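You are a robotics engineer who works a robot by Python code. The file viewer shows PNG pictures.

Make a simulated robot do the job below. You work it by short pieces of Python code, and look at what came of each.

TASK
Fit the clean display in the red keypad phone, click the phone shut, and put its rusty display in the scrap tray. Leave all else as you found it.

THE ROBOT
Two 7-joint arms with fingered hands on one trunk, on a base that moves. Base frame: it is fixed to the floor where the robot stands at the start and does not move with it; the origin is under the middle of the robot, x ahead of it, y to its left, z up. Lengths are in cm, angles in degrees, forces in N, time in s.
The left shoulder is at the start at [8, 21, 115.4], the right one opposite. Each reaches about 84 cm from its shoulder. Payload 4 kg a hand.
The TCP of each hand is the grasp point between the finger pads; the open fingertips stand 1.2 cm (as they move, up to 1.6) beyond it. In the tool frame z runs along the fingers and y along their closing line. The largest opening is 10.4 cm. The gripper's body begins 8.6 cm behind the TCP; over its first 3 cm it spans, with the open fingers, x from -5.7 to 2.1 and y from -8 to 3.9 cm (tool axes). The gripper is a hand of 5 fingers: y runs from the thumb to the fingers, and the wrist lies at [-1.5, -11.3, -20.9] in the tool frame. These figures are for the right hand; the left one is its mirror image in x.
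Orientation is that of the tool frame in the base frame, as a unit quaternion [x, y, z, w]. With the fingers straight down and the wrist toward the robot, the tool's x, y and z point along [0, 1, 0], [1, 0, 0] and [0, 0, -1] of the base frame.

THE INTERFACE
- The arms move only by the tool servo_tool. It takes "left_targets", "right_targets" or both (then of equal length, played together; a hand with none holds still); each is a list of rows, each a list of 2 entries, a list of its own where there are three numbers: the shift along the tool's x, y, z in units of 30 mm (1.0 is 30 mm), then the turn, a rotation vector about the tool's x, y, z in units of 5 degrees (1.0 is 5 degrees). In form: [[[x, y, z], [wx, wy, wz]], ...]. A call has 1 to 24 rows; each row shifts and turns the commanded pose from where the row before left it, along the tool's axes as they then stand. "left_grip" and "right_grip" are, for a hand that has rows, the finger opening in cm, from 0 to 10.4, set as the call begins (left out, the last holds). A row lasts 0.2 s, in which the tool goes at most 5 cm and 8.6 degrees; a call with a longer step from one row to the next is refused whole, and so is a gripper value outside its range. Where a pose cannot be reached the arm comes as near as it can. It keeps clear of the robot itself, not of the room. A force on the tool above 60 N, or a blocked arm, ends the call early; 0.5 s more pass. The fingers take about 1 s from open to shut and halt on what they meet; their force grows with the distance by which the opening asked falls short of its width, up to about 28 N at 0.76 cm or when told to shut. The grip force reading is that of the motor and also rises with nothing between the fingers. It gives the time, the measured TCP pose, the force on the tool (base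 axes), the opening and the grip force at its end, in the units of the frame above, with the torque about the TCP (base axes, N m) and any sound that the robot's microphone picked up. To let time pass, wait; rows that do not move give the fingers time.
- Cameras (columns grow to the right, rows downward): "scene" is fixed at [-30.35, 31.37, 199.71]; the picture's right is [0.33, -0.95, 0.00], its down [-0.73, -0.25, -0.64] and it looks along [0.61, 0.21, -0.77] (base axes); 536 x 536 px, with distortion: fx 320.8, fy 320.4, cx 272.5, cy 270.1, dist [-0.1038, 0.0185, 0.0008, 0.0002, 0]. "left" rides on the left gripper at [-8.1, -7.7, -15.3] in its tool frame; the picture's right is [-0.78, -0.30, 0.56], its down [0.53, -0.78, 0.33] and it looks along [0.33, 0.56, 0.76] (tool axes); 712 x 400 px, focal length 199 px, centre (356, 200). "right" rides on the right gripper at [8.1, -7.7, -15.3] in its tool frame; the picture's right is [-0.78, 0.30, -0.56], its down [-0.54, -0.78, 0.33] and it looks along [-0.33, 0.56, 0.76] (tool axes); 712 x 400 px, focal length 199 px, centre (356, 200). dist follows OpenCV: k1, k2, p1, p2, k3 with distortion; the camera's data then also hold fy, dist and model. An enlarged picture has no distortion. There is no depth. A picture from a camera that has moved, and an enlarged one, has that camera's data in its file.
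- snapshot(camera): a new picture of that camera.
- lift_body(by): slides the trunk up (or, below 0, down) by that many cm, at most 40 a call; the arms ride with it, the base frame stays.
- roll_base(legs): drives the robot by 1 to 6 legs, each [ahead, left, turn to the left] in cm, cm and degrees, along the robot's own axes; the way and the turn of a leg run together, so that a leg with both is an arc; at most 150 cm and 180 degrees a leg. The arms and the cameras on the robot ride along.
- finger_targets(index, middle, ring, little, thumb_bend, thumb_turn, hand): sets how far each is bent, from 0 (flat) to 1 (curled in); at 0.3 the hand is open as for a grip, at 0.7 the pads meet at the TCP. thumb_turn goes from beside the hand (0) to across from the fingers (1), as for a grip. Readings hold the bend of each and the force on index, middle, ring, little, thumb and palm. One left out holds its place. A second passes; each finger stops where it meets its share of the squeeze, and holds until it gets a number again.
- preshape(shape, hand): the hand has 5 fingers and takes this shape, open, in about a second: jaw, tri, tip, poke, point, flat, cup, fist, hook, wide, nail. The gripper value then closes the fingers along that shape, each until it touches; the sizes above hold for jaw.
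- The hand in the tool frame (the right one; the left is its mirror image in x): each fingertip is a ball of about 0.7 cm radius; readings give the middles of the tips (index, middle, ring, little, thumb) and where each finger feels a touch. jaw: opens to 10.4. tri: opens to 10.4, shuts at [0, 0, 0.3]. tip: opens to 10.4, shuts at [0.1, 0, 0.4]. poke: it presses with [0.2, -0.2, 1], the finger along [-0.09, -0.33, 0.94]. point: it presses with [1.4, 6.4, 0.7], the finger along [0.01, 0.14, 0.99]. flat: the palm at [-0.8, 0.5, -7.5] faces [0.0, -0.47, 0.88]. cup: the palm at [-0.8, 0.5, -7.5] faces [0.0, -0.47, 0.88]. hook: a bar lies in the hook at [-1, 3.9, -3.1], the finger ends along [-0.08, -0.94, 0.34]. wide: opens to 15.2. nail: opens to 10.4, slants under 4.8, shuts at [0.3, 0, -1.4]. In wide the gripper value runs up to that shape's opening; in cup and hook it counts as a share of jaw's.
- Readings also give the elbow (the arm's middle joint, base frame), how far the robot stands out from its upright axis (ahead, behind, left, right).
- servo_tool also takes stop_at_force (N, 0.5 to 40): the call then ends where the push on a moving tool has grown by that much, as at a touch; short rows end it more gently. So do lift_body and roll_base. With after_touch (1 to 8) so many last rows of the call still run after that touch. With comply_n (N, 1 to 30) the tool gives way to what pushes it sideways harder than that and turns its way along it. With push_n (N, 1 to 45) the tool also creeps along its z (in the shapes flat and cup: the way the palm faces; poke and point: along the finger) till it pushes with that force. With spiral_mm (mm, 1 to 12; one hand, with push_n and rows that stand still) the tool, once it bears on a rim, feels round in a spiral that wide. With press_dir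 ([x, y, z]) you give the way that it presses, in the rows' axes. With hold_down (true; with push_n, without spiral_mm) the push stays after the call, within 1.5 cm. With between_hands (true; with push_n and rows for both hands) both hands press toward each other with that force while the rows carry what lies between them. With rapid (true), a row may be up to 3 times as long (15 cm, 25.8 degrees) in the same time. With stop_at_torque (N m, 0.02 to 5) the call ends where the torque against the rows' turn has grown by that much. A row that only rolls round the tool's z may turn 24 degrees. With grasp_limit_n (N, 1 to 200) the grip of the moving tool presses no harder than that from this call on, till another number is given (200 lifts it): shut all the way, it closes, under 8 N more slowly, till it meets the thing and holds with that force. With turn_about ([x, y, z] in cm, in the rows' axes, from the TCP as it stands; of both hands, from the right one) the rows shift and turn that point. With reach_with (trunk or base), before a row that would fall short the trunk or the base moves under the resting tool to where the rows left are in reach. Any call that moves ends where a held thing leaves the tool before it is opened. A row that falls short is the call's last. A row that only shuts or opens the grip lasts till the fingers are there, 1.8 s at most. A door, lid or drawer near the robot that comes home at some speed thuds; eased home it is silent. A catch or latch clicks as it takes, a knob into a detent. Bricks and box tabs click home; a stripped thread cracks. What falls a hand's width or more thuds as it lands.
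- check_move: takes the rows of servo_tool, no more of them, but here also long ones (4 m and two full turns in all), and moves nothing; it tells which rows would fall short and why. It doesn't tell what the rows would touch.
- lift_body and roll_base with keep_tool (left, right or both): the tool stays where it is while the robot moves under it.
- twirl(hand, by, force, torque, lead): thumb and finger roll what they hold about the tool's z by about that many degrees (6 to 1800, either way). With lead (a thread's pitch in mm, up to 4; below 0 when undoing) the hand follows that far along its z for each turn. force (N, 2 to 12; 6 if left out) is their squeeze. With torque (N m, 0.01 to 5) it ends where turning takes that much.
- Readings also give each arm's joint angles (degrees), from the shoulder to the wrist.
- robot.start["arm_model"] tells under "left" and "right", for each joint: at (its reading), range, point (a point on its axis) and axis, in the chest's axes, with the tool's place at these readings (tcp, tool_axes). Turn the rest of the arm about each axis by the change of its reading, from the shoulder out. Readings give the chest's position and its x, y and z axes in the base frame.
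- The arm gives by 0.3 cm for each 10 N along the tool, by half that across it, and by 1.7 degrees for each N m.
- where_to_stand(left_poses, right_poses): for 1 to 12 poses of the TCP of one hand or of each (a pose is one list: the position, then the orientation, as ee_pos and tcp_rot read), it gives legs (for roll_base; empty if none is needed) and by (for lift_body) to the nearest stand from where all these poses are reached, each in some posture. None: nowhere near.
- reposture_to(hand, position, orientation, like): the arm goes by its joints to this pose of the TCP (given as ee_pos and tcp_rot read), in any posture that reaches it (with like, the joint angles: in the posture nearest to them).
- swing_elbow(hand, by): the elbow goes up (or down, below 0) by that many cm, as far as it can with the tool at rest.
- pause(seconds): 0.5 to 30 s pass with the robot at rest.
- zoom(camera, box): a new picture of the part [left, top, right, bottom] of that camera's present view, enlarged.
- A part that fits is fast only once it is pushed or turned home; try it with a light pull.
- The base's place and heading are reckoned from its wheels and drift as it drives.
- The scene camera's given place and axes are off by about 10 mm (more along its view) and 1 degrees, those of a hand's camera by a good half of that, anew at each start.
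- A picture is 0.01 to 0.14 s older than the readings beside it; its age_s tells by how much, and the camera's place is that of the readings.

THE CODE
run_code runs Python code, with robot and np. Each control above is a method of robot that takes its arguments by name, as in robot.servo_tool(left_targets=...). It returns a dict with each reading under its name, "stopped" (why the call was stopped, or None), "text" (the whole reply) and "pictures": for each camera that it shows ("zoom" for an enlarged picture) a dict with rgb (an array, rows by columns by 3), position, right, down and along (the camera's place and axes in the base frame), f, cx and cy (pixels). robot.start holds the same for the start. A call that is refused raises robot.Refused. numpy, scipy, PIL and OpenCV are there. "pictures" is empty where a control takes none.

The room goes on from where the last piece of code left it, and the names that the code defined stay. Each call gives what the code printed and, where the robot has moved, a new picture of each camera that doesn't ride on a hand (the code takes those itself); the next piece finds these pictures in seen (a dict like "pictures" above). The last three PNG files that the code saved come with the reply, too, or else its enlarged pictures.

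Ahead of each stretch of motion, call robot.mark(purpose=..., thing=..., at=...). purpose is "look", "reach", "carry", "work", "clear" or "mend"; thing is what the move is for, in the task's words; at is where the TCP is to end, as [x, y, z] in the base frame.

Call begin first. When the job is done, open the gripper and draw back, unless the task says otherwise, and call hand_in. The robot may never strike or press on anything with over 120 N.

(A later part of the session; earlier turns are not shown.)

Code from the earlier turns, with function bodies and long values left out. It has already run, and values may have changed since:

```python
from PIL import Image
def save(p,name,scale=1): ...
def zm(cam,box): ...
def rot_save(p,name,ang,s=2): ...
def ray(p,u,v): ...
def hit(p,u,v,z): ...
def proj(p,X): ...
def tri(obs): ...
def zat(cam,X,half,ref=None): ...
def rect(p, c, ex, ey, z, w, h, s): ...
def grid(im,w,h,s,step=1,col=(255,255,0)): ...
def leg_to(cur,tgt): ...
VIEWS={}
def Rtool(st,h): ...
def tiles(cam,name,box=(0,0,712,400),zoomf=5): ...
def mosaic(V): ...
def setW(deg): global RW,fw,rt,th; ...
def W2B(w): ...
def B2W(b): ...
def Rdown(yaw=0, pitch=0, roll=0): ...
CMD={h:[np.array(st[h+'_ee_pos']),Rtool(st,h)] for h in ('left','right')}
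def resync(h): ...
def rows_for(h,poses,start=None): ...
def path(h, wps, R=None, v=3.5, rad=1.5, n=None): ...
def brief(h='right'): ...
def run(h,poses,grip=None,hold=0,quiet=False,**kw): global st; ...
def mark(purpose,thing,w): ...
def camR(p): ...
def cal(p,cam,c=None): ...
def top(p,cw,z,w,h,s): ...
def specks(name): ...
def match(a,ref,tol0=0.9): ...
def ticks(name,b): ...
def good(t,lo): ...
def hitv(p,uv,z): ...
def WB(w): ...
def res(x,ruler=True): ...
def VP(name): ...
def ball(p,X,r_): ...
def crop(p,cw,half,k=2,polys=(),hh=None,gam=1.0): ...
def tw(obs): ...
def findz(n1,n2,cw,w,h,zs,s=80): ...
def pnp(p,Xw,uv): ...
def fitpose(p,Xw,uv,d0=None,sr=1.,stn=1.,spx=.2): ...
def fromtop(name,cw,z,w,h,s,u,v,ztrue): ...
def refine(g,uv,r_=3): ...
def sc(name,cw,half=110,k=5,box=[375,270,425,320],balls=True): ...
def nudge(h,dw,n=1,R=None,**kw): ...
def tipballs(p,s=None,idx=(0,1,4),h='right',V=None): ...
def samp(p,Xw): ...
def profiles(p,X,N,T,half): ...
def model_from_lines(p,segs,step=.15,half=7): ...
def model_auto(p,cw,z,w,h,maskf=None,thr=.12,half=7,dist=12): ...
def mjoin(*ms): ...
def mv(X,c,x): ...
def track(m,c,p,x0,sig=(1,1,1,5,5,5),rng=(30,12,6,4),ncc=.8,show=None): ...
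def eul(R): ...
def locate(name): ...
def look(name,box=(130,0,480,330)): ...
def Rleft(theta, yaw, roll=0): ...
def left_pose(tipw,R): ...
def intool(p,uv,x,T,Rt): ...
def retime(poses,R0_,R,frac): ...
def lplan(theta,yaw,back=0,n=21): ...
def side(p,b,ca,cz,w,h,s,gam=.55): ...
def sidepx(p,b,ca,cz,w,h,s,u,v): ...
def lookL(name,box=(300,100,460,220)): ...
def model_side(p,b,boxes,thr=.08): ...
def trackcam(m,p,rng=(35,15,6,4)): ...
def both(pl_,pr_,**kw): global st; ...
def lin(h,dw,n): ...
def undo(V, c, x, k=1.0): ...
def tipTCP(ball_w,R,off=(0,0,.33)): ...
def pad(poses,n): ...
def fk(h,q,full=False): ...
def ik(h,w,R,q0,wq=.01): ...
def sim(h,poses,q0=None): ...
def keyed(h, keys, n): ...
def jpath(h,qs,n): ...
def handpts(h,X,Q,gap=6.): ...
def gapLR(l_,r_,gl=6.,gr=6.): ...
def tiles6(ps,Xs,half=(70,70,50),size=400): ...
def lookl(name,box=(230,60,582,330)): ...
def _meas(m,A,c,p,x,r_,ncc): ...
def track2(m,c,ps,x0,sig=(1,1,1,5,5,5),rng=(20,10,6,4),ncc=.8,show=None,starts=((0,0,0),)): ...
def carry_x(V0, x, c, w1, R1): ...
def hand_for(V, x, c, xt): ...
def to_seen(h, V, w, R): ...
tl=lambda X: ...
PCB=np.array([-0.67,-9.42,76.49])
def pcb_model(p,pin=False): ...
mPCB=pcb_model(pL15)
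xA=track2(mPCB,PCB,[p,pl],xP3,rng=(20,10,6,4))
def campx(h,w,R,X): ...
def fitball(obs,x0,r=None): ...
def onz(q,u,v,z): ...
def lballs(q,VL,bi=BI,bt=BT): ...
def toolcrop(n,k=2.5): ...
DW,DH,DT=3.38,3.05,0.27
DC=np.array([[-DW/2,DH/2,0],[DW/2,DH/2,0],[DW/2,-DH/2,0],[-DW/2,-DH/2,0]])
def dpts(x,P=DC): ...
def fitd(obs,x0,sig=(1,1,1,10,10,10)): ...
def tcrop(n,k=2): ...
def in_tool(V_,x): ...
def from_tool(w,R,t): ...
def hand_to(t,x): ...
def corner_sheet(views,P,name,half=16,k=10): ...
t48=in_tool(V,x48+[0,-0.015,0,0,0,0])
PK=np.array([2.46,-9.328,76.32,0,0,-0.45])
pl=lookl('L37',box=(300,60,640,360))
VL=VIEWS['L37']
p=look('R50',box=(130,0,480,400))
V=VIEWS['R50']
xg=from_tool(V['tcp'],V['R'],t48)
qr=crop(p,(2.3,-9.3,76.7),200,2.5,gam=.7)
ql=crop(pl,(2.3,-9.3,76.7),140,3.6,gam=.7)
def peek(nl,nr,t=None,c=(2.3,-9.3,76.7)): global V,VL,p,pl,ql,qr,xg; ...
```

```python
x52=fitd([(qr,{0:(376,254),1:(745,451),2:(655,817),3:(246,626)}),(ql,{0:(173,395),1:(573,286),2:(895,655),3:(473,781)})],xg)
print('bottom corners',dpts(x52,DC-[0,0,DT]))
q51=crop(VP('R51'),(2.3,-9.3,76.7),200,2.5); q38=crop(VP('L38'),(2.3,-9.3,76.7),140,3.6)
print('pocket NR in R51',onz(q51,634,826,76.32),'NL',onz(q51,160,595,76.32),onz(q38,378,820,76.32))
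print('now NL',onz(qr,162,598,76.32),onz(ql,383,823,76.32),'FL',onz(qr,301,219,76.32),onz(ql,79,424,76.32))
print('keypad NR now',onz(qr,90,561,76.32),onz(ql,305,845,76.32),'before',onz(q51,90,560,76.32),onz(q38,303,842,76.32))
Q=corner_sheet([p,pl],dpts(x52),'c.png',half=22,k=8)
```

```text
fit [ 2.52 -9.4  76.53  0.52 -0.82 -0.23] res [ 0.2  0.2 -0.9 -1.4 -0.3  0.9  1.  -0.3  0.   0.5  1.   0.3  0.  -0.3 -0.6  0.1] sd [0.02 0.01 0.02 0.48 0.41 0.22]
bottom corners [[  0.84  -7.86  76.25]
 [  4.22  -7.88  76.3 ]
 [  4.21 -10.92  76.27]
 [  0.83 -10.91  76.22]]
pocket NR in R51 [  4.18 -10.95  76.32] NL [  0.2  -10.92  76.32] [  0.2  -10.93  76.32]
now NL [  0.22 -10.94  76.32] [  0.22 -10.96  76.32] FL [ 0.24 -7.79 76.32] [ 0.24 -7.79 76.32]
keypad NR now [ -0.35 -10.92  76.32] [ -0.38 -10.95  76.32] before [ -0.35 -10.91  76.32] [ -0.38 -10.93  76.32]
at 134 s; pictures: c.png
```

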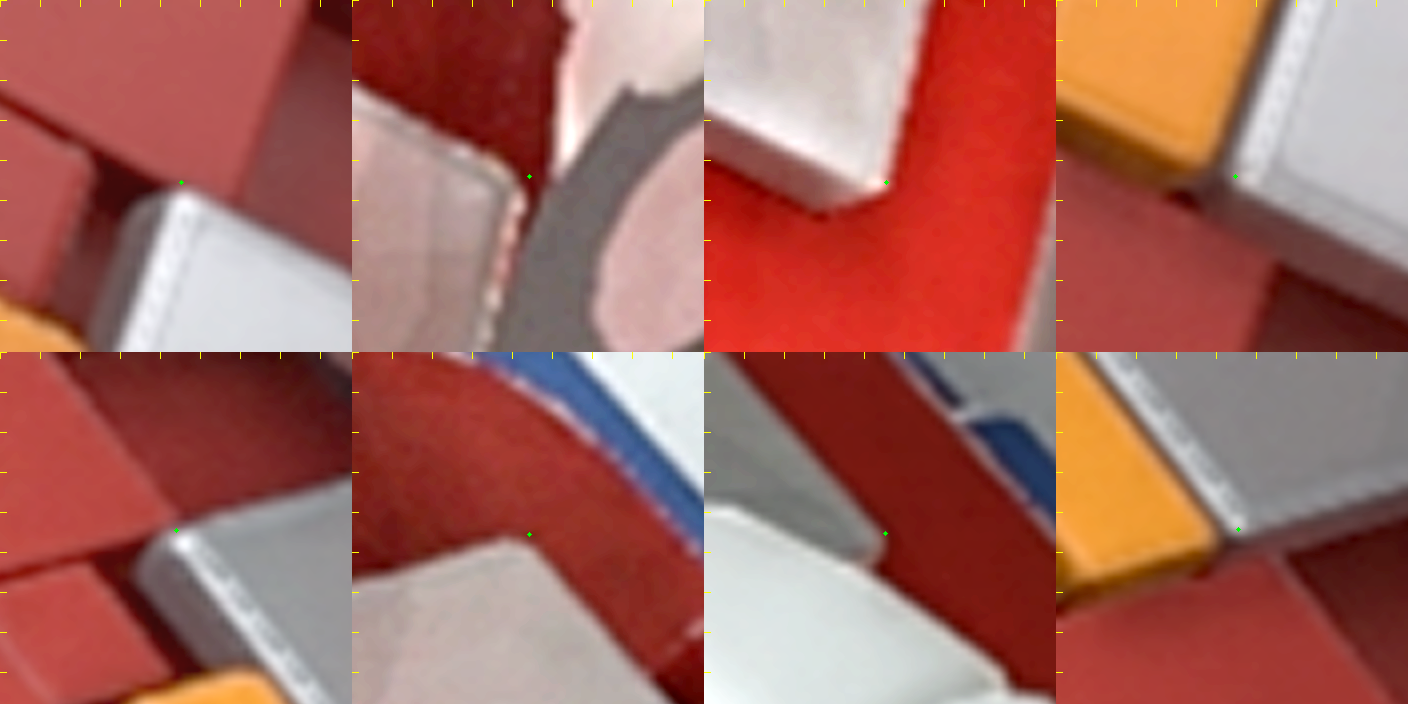

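```python
nudge('right',(-0.11,0.04,-0.02),1,hold=1)
t52=in_tool(V,x52)
peek('L40','R53',t52)
Q=corner_sheet([p,pl],dpts(xg),'c.png',half=22,k=8)
```

```text
right t 134.5 W [ 2.19 -9.33 75.7 ] cmd [ 2.24 -9.25 75.76] pitch/roll/yaw [-0.04  6.34 -1.3 ] F_W [-0.01  0.45 -0.1 ] T_W [-0.01 -0.   -0.01] gap 2.55 gf 5.0 ff [5.4, 0.1, 0.0, 0.0, 5.7, 0.0] stopped None
  tips [[0.22, 2.04, -1.34], [-0.99, -0.29, -5.72], [-2.54, -0.51, -6.45], [-3.53, -0.68, -6.81], [0.17, -2.21, -1.52]] joints [-4.5, -6.7, -16.3, 113.0, -10.3, -70.0, 23.7]
  > right_touch: [[-0.19, 1.53, -0.79], -, -, -, [-0.14, -1.63, -0.8]]
  > right joints allow a turn about the tool's z of: [70.0, -230.0]
L40 specks 29 err 0.05 tcp read [-15.92  -8.6   79.16] seen [-15.84  -8.69  79.14] eul [ -0.25 -37.63   0.17]
R53 specks 24 err 0.03 tcp read [ 2.19 -9.33 75.7 ] seen [ 2.22 -9.29 75.65] eul [-0.11  6.36 -1.36]
[ 2.46 -9.35 76.46  0.49 -0.85 -0.25]
at 135 s; pictures: scene, a.png, b.png, c.png
```

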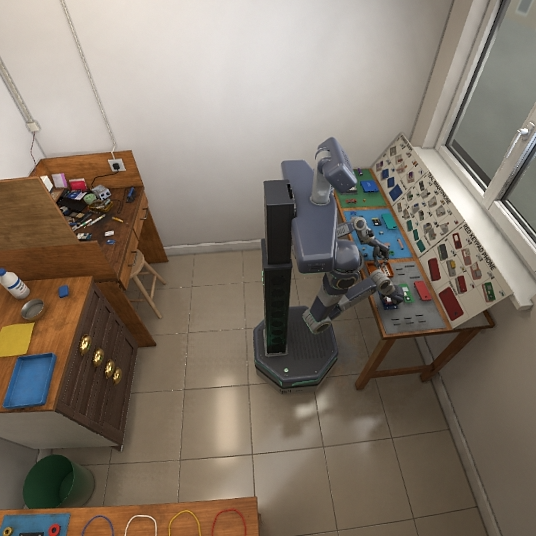

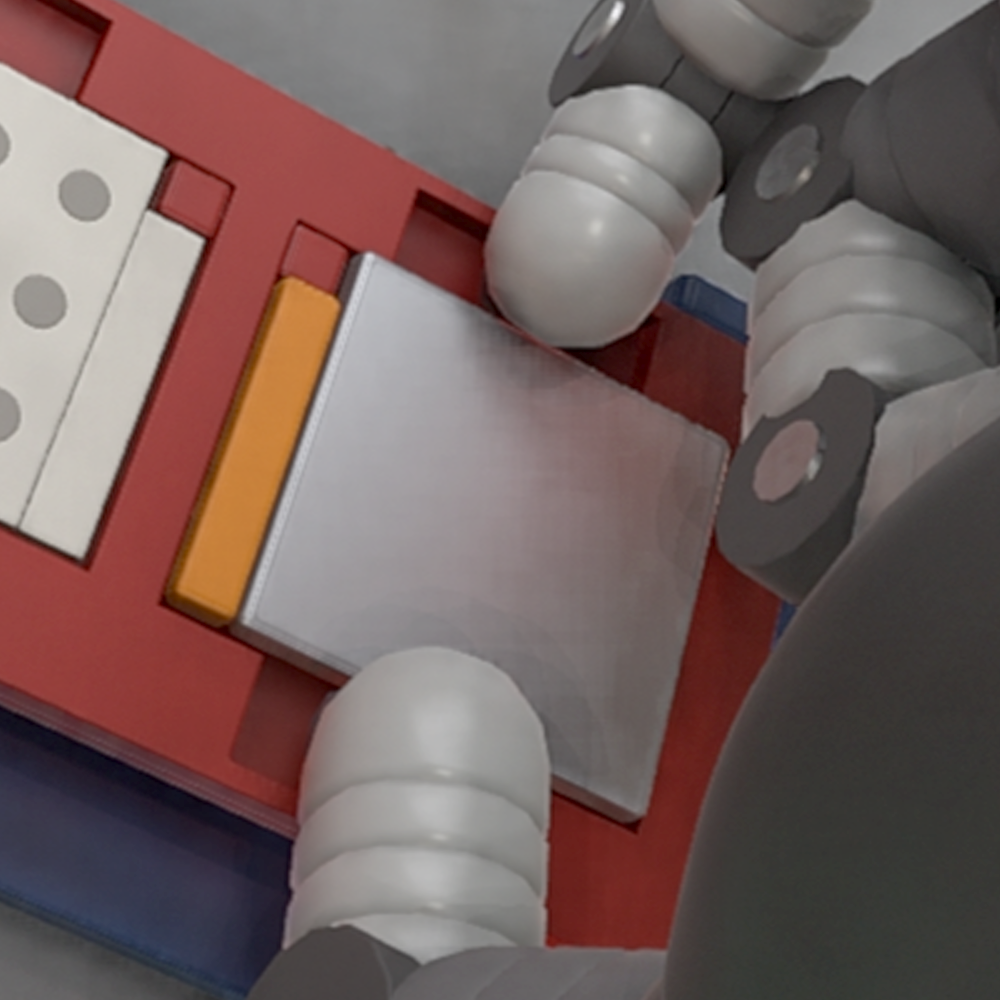

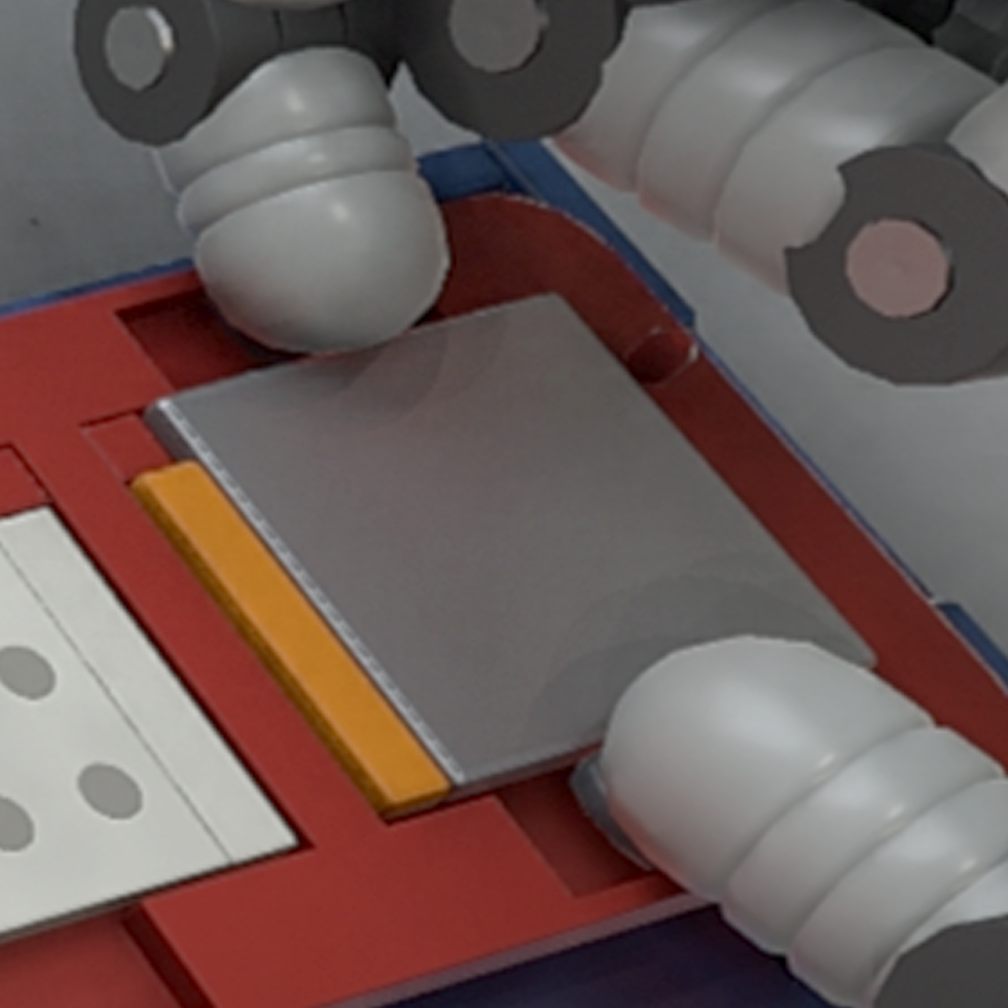

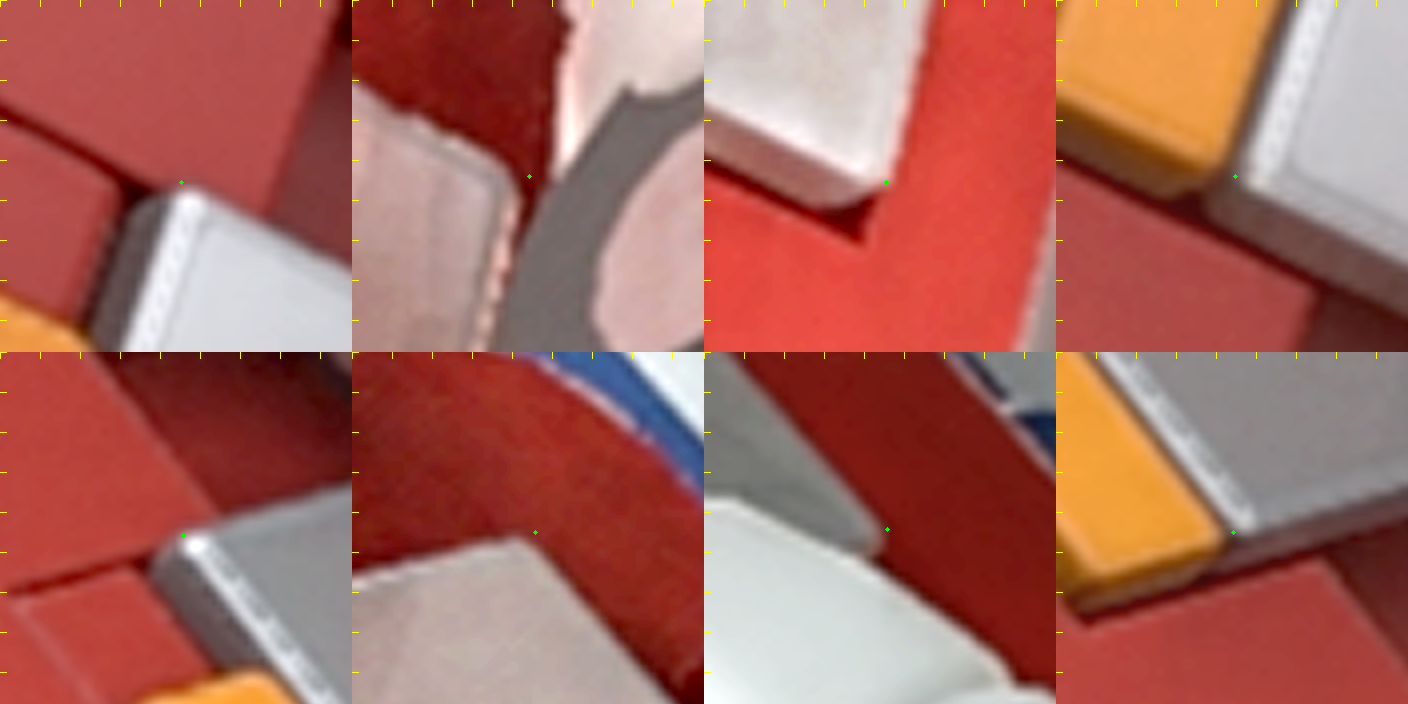

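```python
mark('clear','clean display',(2.22,-9.29,76.9))
run('right',[],hold=3,grip=3.0)
peek('L41','R54')
```

```text
right t 135.8 W [ 2.22 -9.28 75.71] cmd [ 2.24 -9.25 75.76] pitch/roll/yaw [-0.04  6.34 -1.3 ] F_W [-0.93  2.67 -0.2 ] T_W [-0.01 -0.02 -0.04] gap 3.14 gf 0.0 ff [0.4, 0.0, 0.0, 0.0, 3.4, 0.0] stopped None
  tips [[0.23, 2.18, -1.36], [-0.99, -0.29, -5.72], [-2.54, -0.51, -6.45], [-3.53, -0.68, -6.81], [0.19, -2.35, -1.47]] joints [-4.4, -6.7, -16.3, 113.0, -10.3, -69.9, 23.7]
  > right_mean force: [0.65, -0.94, -0.54]
  > right_touch: [[0.04, 2.23, -0.72], -, -, -, [-0.1, -2.39, -0.71]]
  > right joints allow a turn about the tool's z of: [70.0, -230.0]
L41 specks 29 err 0.06 tcp read [-15.93  -8.59  79.16] seen [-15.85  -8.68  79.14] eul [ -0.25 -37.64   0.18]
R54 specks 24 err 0.05 tcp read [ 2.22 -9.28 75.71] seen [ 2.21 -9.22 75.67] eul [-0.04  6.39 -1.38]
at 136 s; pictures: scene, a.png, b.png
```

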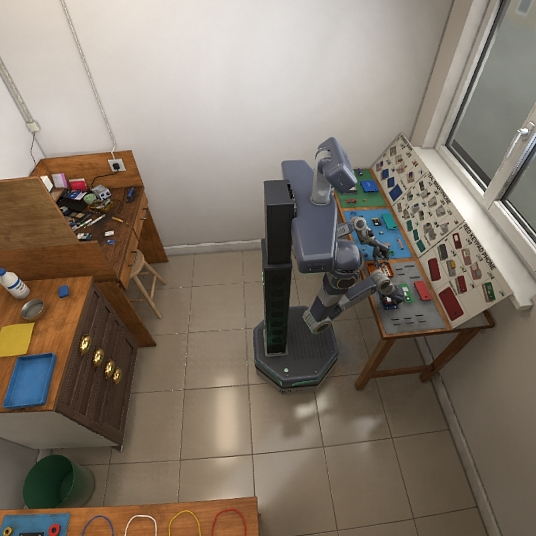

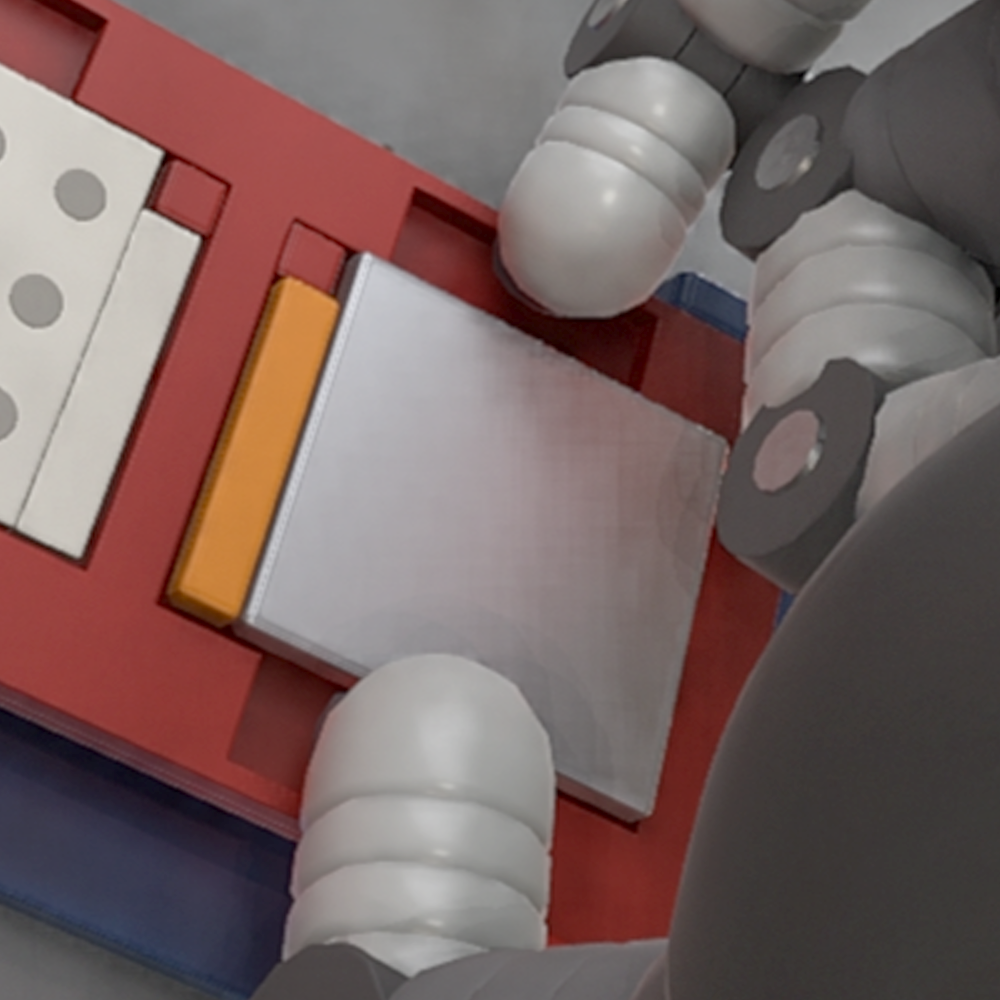

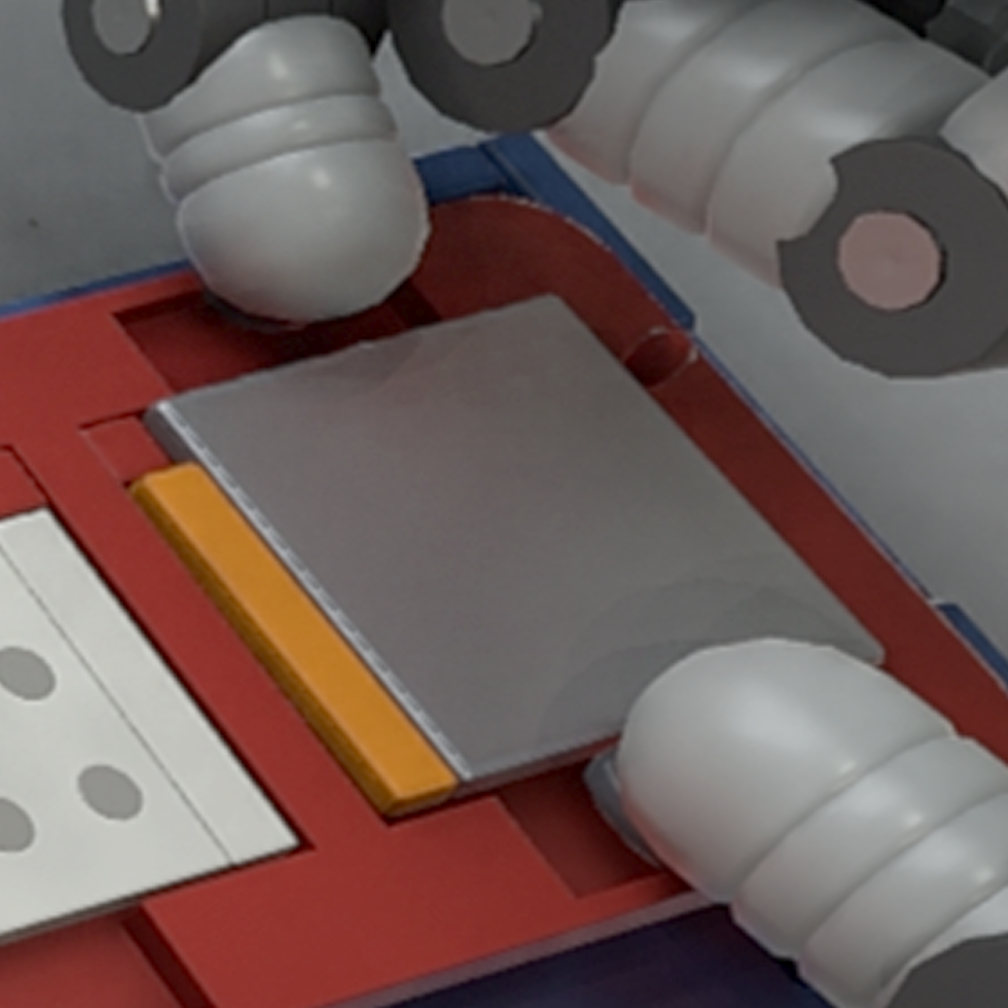

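```python
x54=fitd([(qr,{0:(364,250),1:(734,443),2:(653,811),3:(242,622)}),(ql,{0:(163,402),1:(554,293),2:(885,653),3:(466,779)})],xg)
print('top corners',dpts(x54))
for nm,A_,B_ in (('pocket NL',(158,603),(388,826)),('pocket FL',(296,219),(78,429)),('notch far L',(414,187),(112,314)),('notch near L',(227,762),(577,899)),('keypad NR',(86,568),(314,849))): print(nm,tw([(qr,*A_),(ql,*B_)]))
print('NR',onz(qr,638,829,76.32))
Q=corner_sheet([p,pl],np.vstack([dpts(x54),dpts(x54,np.array([[-DW/2-.5,1.05,0]]))]),'c.png',half=26,k=6)
```

```text
fit [ 2.48 -9.35 76.49 -0.9  -0.49  0.19] res [ 0.4  0.2 -1.2 -0.7 -0.8  0.9  0.9  0.  -1.  -0.   1.2 -0.5  0.1 -0.7 -0.1  0.2] sd [0.02 0.01 0.02 0.47 0.4  0.22]
top corners [[  0.79  -7.83  76.45]
 [  4.17  -7.82  76.48]
 [  4.18 -10.87  76.53]
 [  0.8  -10.88  76.5 ]]
pocket NL (array([  0.21, -10.98,  76.36]), array([0.01, 0.01]))
pocket FL (array([ 0.23, -7.8 , 76.3 ]), array([0.01, 0.01]))
notch far L (array([ 1.04, -7.06, 76.34]), array([0., 0.]))
notch near L (array([  1.05, -11.75,  76.34]), array([0.01, 0.01]))
keypad NR (array([ -0.35, -10.97,  76.34]), array([0.01, 0.01]))
NR [  4.22 -10.94  76.32]
at 136 s; pictures: c.png
```

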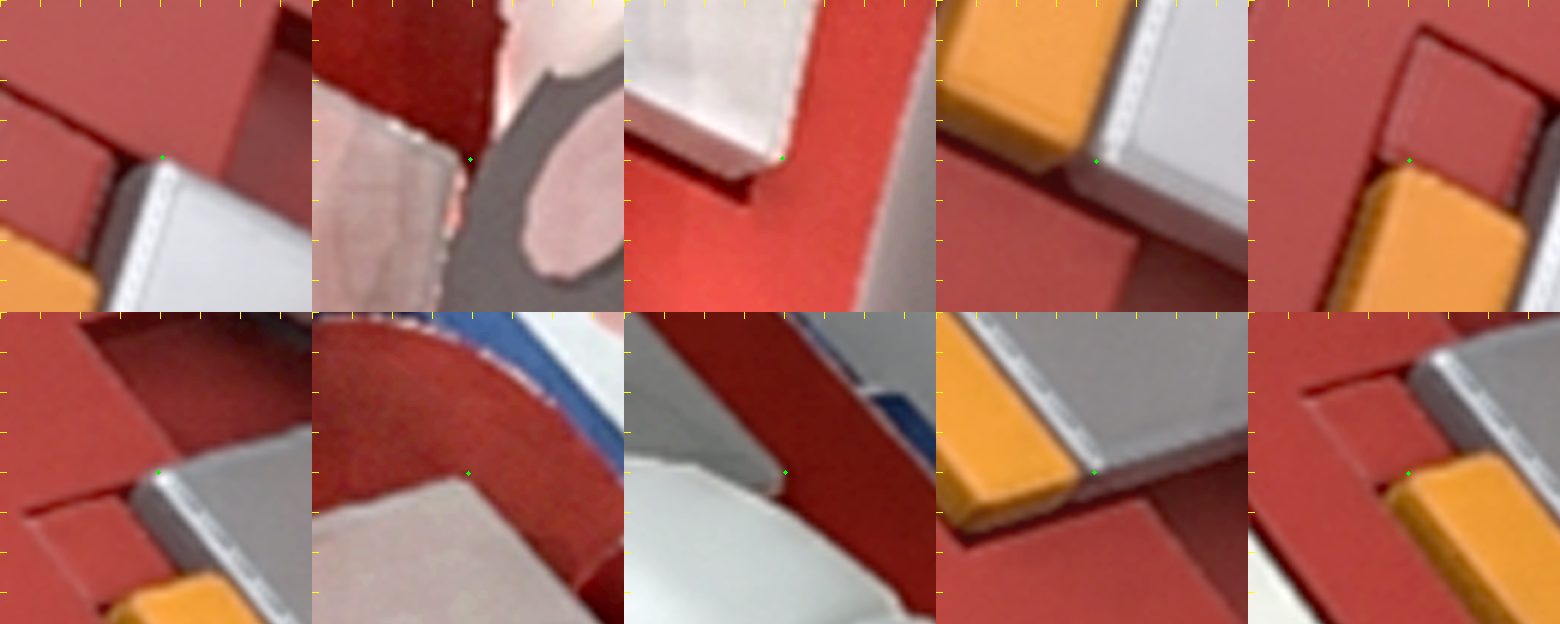

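```python
c=CMD['right']
run('right',[(c[0]+RW@np.array(d),c[1]) for d in ((0,0.06,0.1),(0,0.06,0.35),(0,0.05,0.8))],hold=1)
peek('L42','R55')
```

```text
right t 137.1 W [ 2.23 -9.27 76.41] cmd [ 2.24 -9.2  76.56] pitch/roll/yaw [-0.04  6.34 -1.3 ] F_W [-0.17 -0.36  0.4 ] T_W [-0.    0.02 -0.04] gap 3.07 gf 0.0 ff [0.0, 0.0, 0.0, 0.0, 0.0, 0.1] stopped None
  tips [[0.18, 2.31, -1.43], [-0.89, -0.39, -4.86], [-2.52, -0.75, -5.73], [-3.73, -0.85, -6.17], [0.19, -2.35, -1.47]] joints [-4.4, -5.9, -16.3, 114.0, -9.9, -71.8, 23.4]
  > right joints allow a turn about the tool's z of: [70.0, -230.0]
L42 specks 29 err 0.06 tcp read [-15.93  -8.6   79.17] seen [-15.84  -8.7   79.15] eul [ -0.24 -37.63   0.17]
R55 specks 24 err 0.04 tcp read [ 2.23 -9.27 76.41] seen [ 2.31 -9.18 76.49] eul [-0.12  6.38 -1.39]
at 137 s; pictures: scene, a.png, b.png
```

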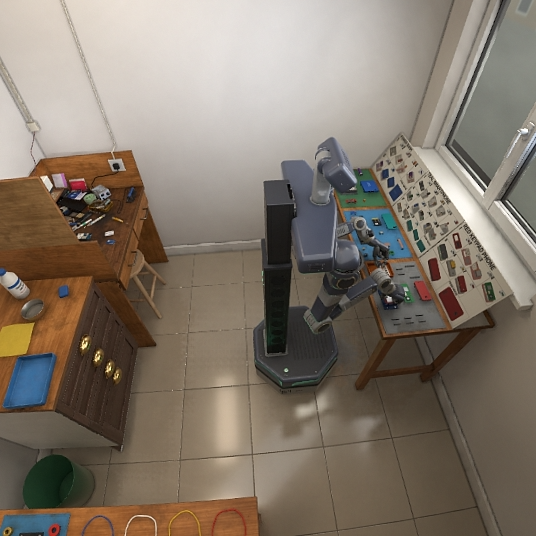

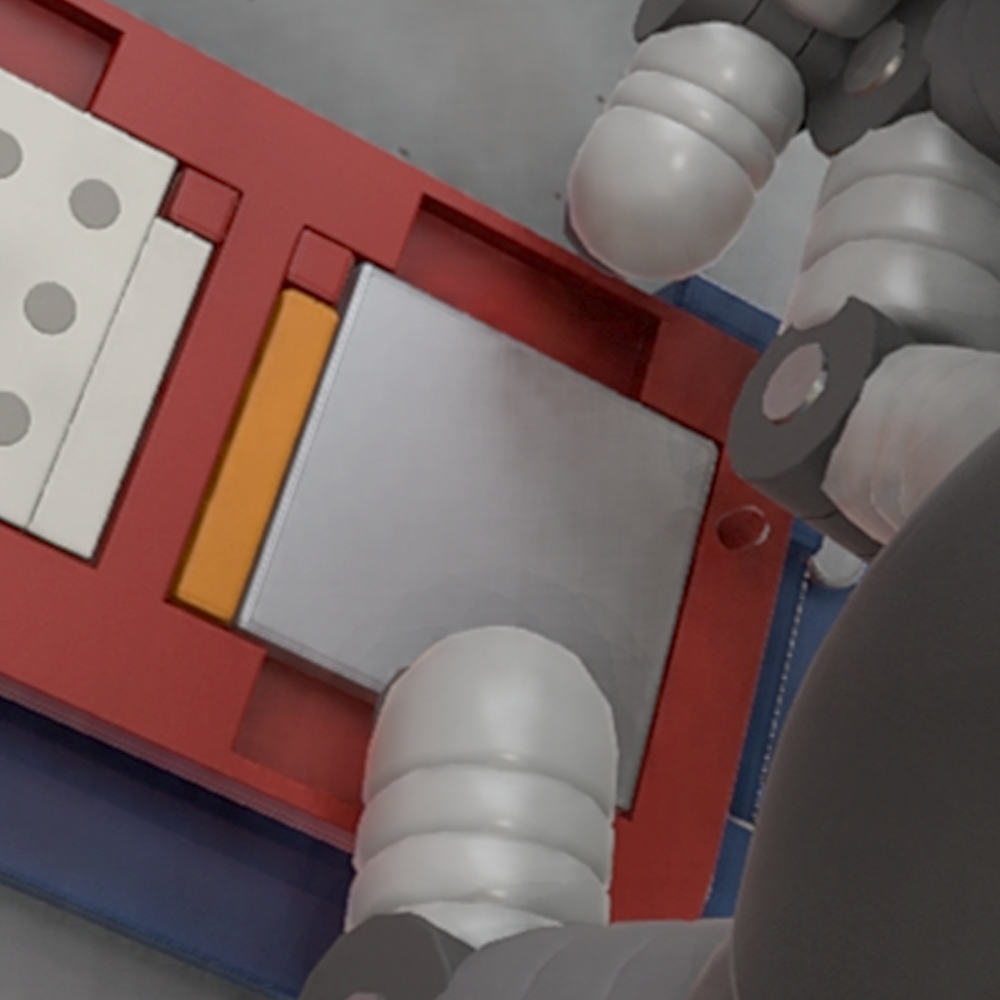

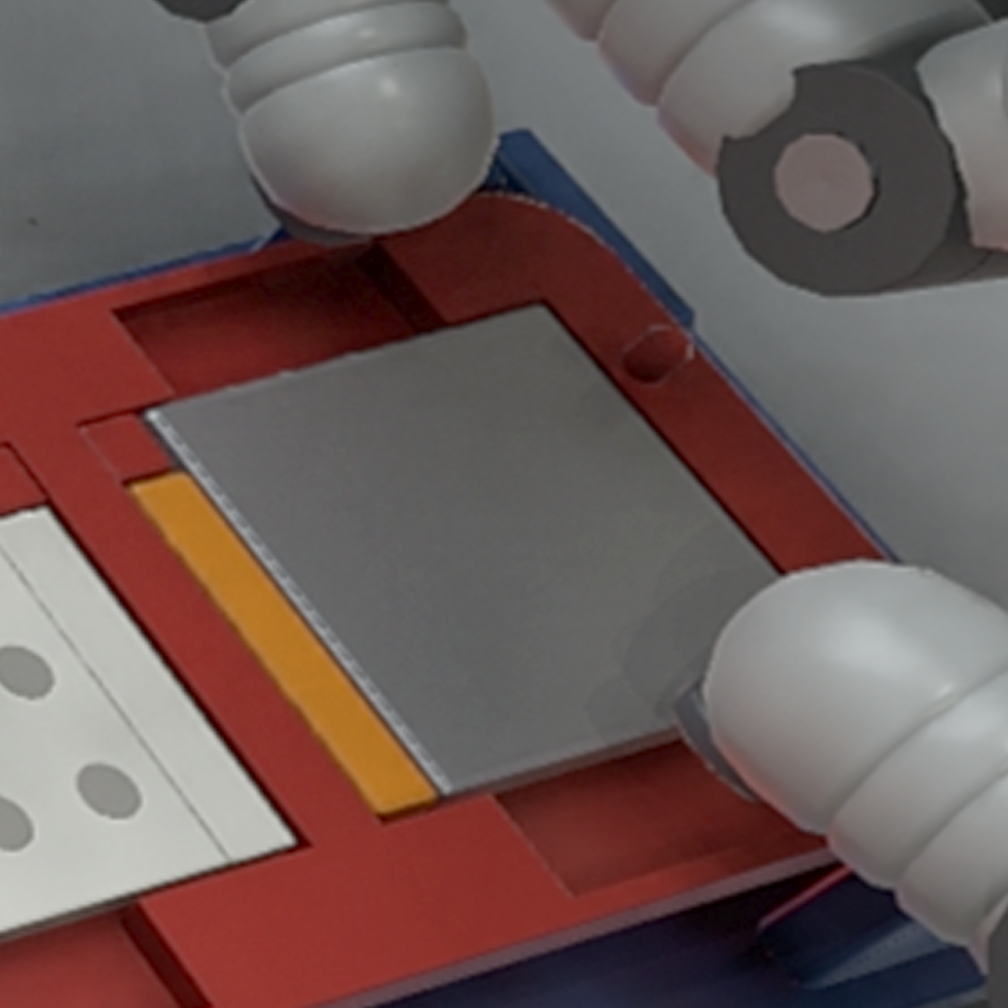

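```python
x55=fitd([(qr,{0:(360,262),1:(722,448),2:(627,811),3:(238,623)}),(ql,{0:(148,411),1:(541,304),3:(445,795)})],PK)
print(dpts(x55))
xA=track2(mPCB,PCB,[p,pl],xA,show='a.png')
im=top(pl,(-0.7,-9.35),76.33,13,7,120); Image.fromarray(grid(im,13,7,120)).save('b.png')
im=top(p,(-0.7,-9.35),76.33,13,7,120); Image.fromarray(grid(im,13,7,120)).save('c.png')
for n in ('R25','R27','R28','R29'): print(n,VIEWS[n]['tcp'],eul(VIEWS[n]['R']))
```

```text
fit [ 2.47 -9.37 76.3   0.26 -0.14 -0.02] res [ 1.5  0.3 -1.6 -0.4  0.4 -1.  -0.7  0.5 -0.1  0.4  1.   0.2 -0.2 -0.3] sd [0.02 0.01 0.03 0.61 0.48 0.25]
[[  0.78  -7.84  76.31]
 [  4.16  -7.84  76.31]
 [  4.16 -10.89  76.3 ]
 [  0.78 -10.89  76.29]]
  track2: used [555, 564] of 576 med 0.20px shift [-0.01  9.92 -1.14] rot [0.07 0.03 0.39] sd [0.   0.   0.   0.05 0.03 0.03]
R25 [-0.37 -9.31 75.69] [ 0.21 -0.   -0.11]
R27 [-0.39 -9.34 75.73] [ 0.24 -0.02 -0.09]
R28 [-0.34 -9.41 77.24] [ 0.16 -0.01 -0.04]
R29 [-0.51  0.37 74.67] [-0.19  4.25  0.31]
at 137 s; pictures: a.png, b.png, c.png
```

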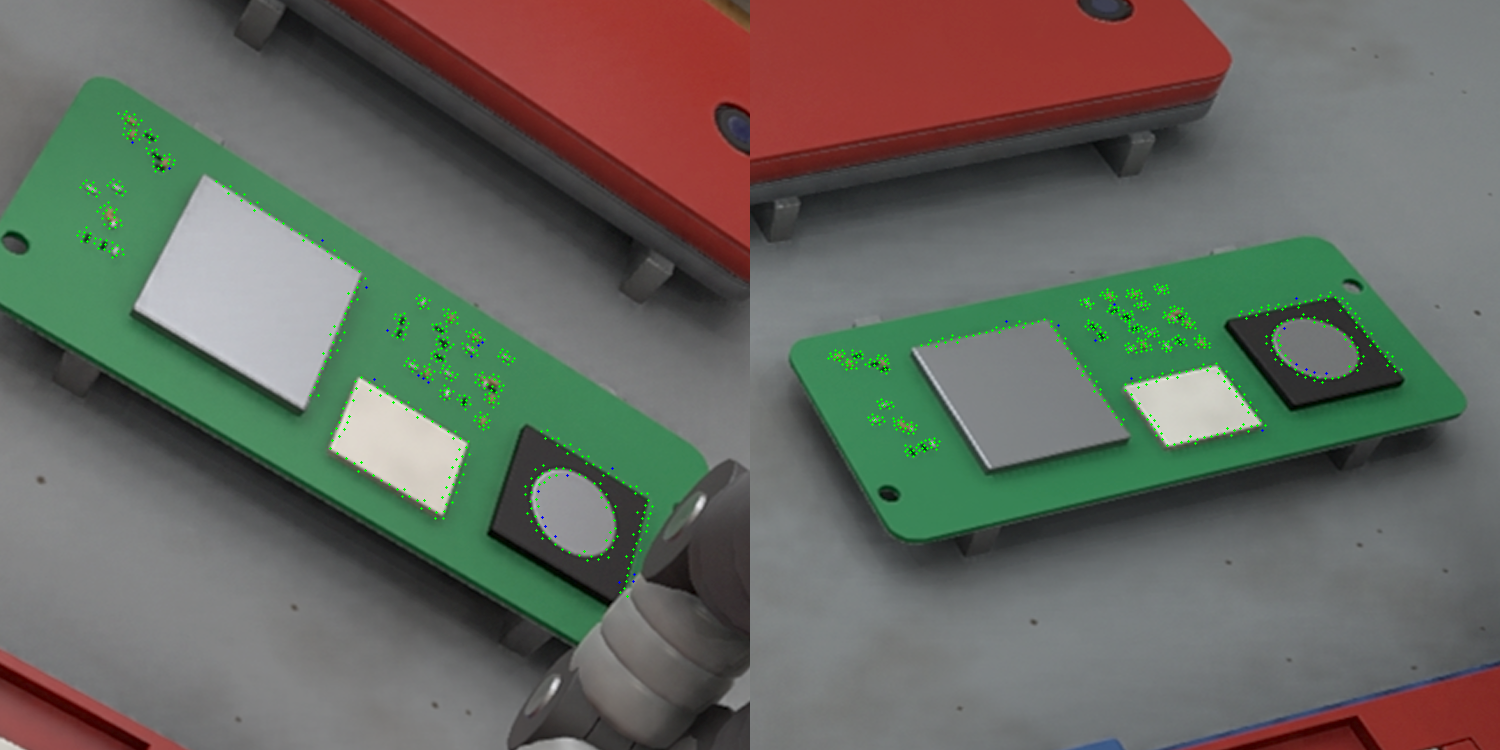

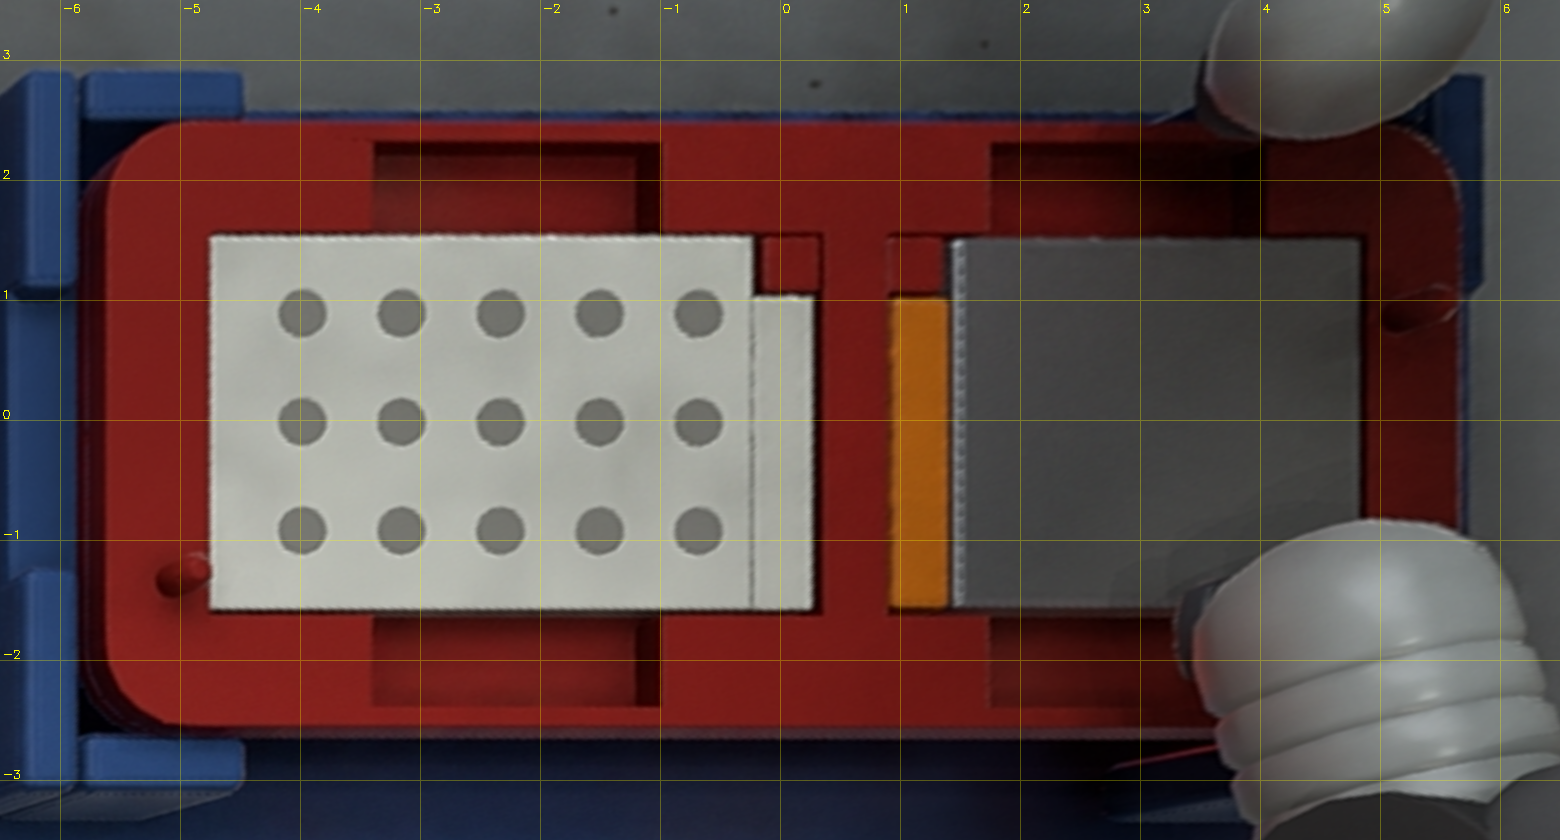

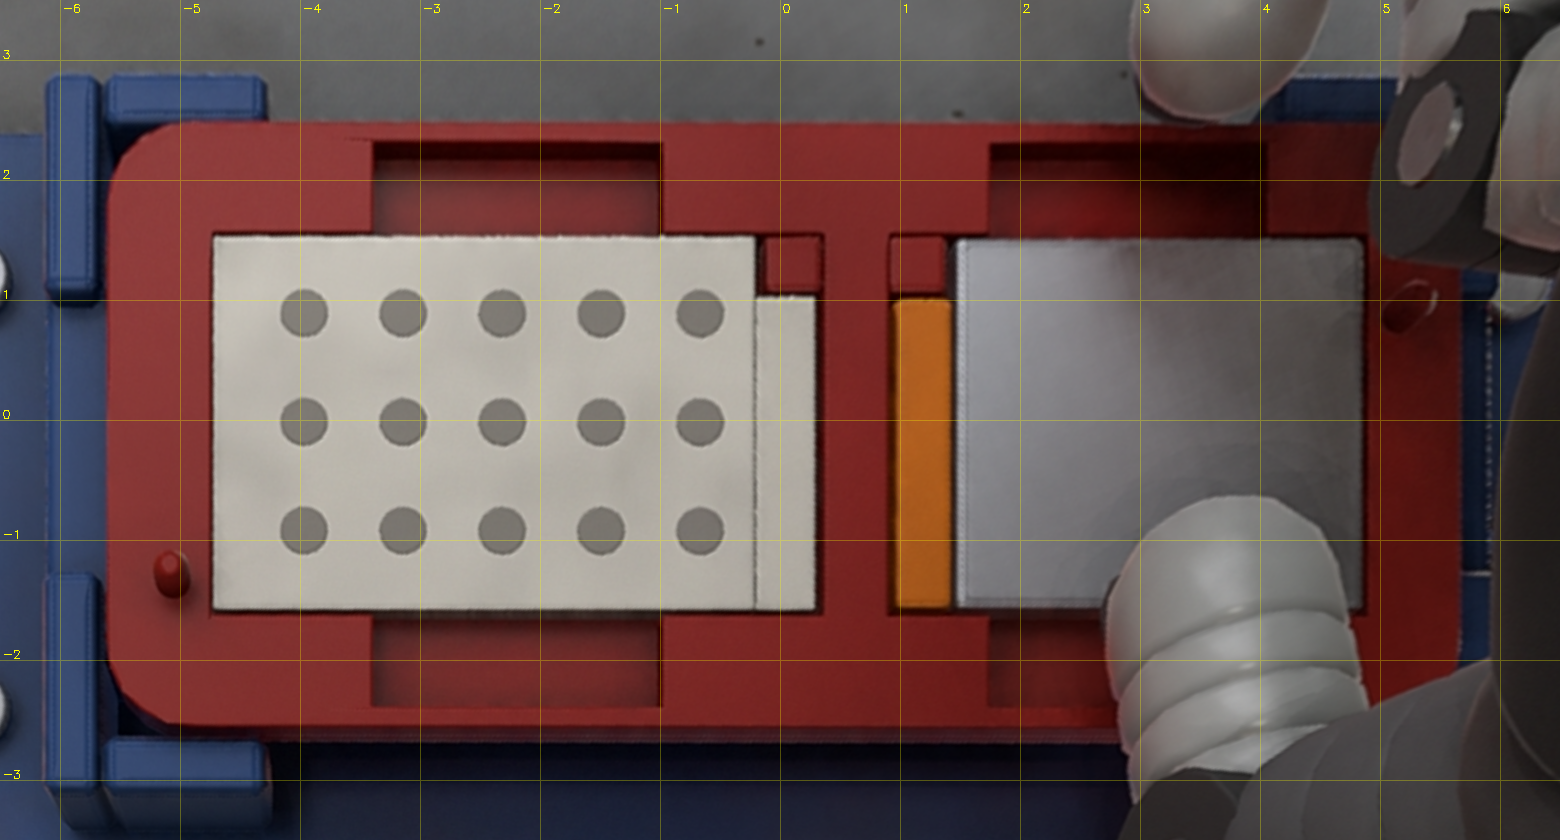

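```python
Image.fromarray(np.vstack([grid(top(pl,(-0.7,0.5),75.35,13,5.6,120),13,5.6,120),grid(top(VP('R44'),(-0.7,0.5),75.35,13,5.6,120),13,5.6,120)])).save('c.png')
cP=np.array(PCB)+xA[:3]; print(cP)
mark('reach','circuit board',(-0.98,0.56,74.55))
w,R=to_seen('right',V,(-0.98,0.56,75.25),Rdown(0.4,0.2,0))
run('right',path('right',[(1.4,-6.5,77.3),(w[0],w[1]-0.1,77.0),w],R,n=9,rad=2),grip=4.5,hold=1)
pl=lookl('L43',box=(300,60,640,360)); VL=VIEWS['L43']
p=look('R56',box=(130,60,480,400)); V=VIEWS['R56']
save(crop(p,cP+[0,0,.5],300,1.6,tipballs(p,V=V,idx=(0,4)),gam=.7),'a.png'); save(crop(pl,cP+[0,0,.5],200,2.4,tipballs(pl,V=V,idx=(0,4)),gam=.7),'b.png')
```

```text
[-0.68  0.5  75.35]
right t 139.3 W [-1.1   0.48 75.24] cmd [-1.05  0.54 75.32] pitch/roll/yaw [-0.09  0.14  0.43] F_W [-0.04 -0.09  0.8 ] T_W [-0.    0.02 -0.01] gap 4.43 gf 0.0 ff [0.0, 0.0, 0.1, 0.1, 0.0, 0.1] stopped None
  tips [[0.14, 2.9, -1.37], [-0.93, -0.31, -4.73], [-2.38, -0.71, -5.56], [-3.6, -0.84, -6.16], [0.11, -3.0, -1.46]] joints [-8.4, 15.5, -19.0, 91.5, -11.6, -73.1, 27.8]
  > right joints allow a turn about the tool's z of: [150.0, -190.0]
L43 specks 22 err 0.05 tcp read [-15.93  -8.61  79.17] seen [-15.85  -8.7   79.15] eul [ -0.23 -37.64   0.16]
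R56 specks 16 err 0.05 tcp read [-1.1   0.48 75.24] seen [-1.05  0.64 75.29] eul [-0.09  0.14  0.45]
at 139 s; pictures: scene, c.png, a.png, b.png
```

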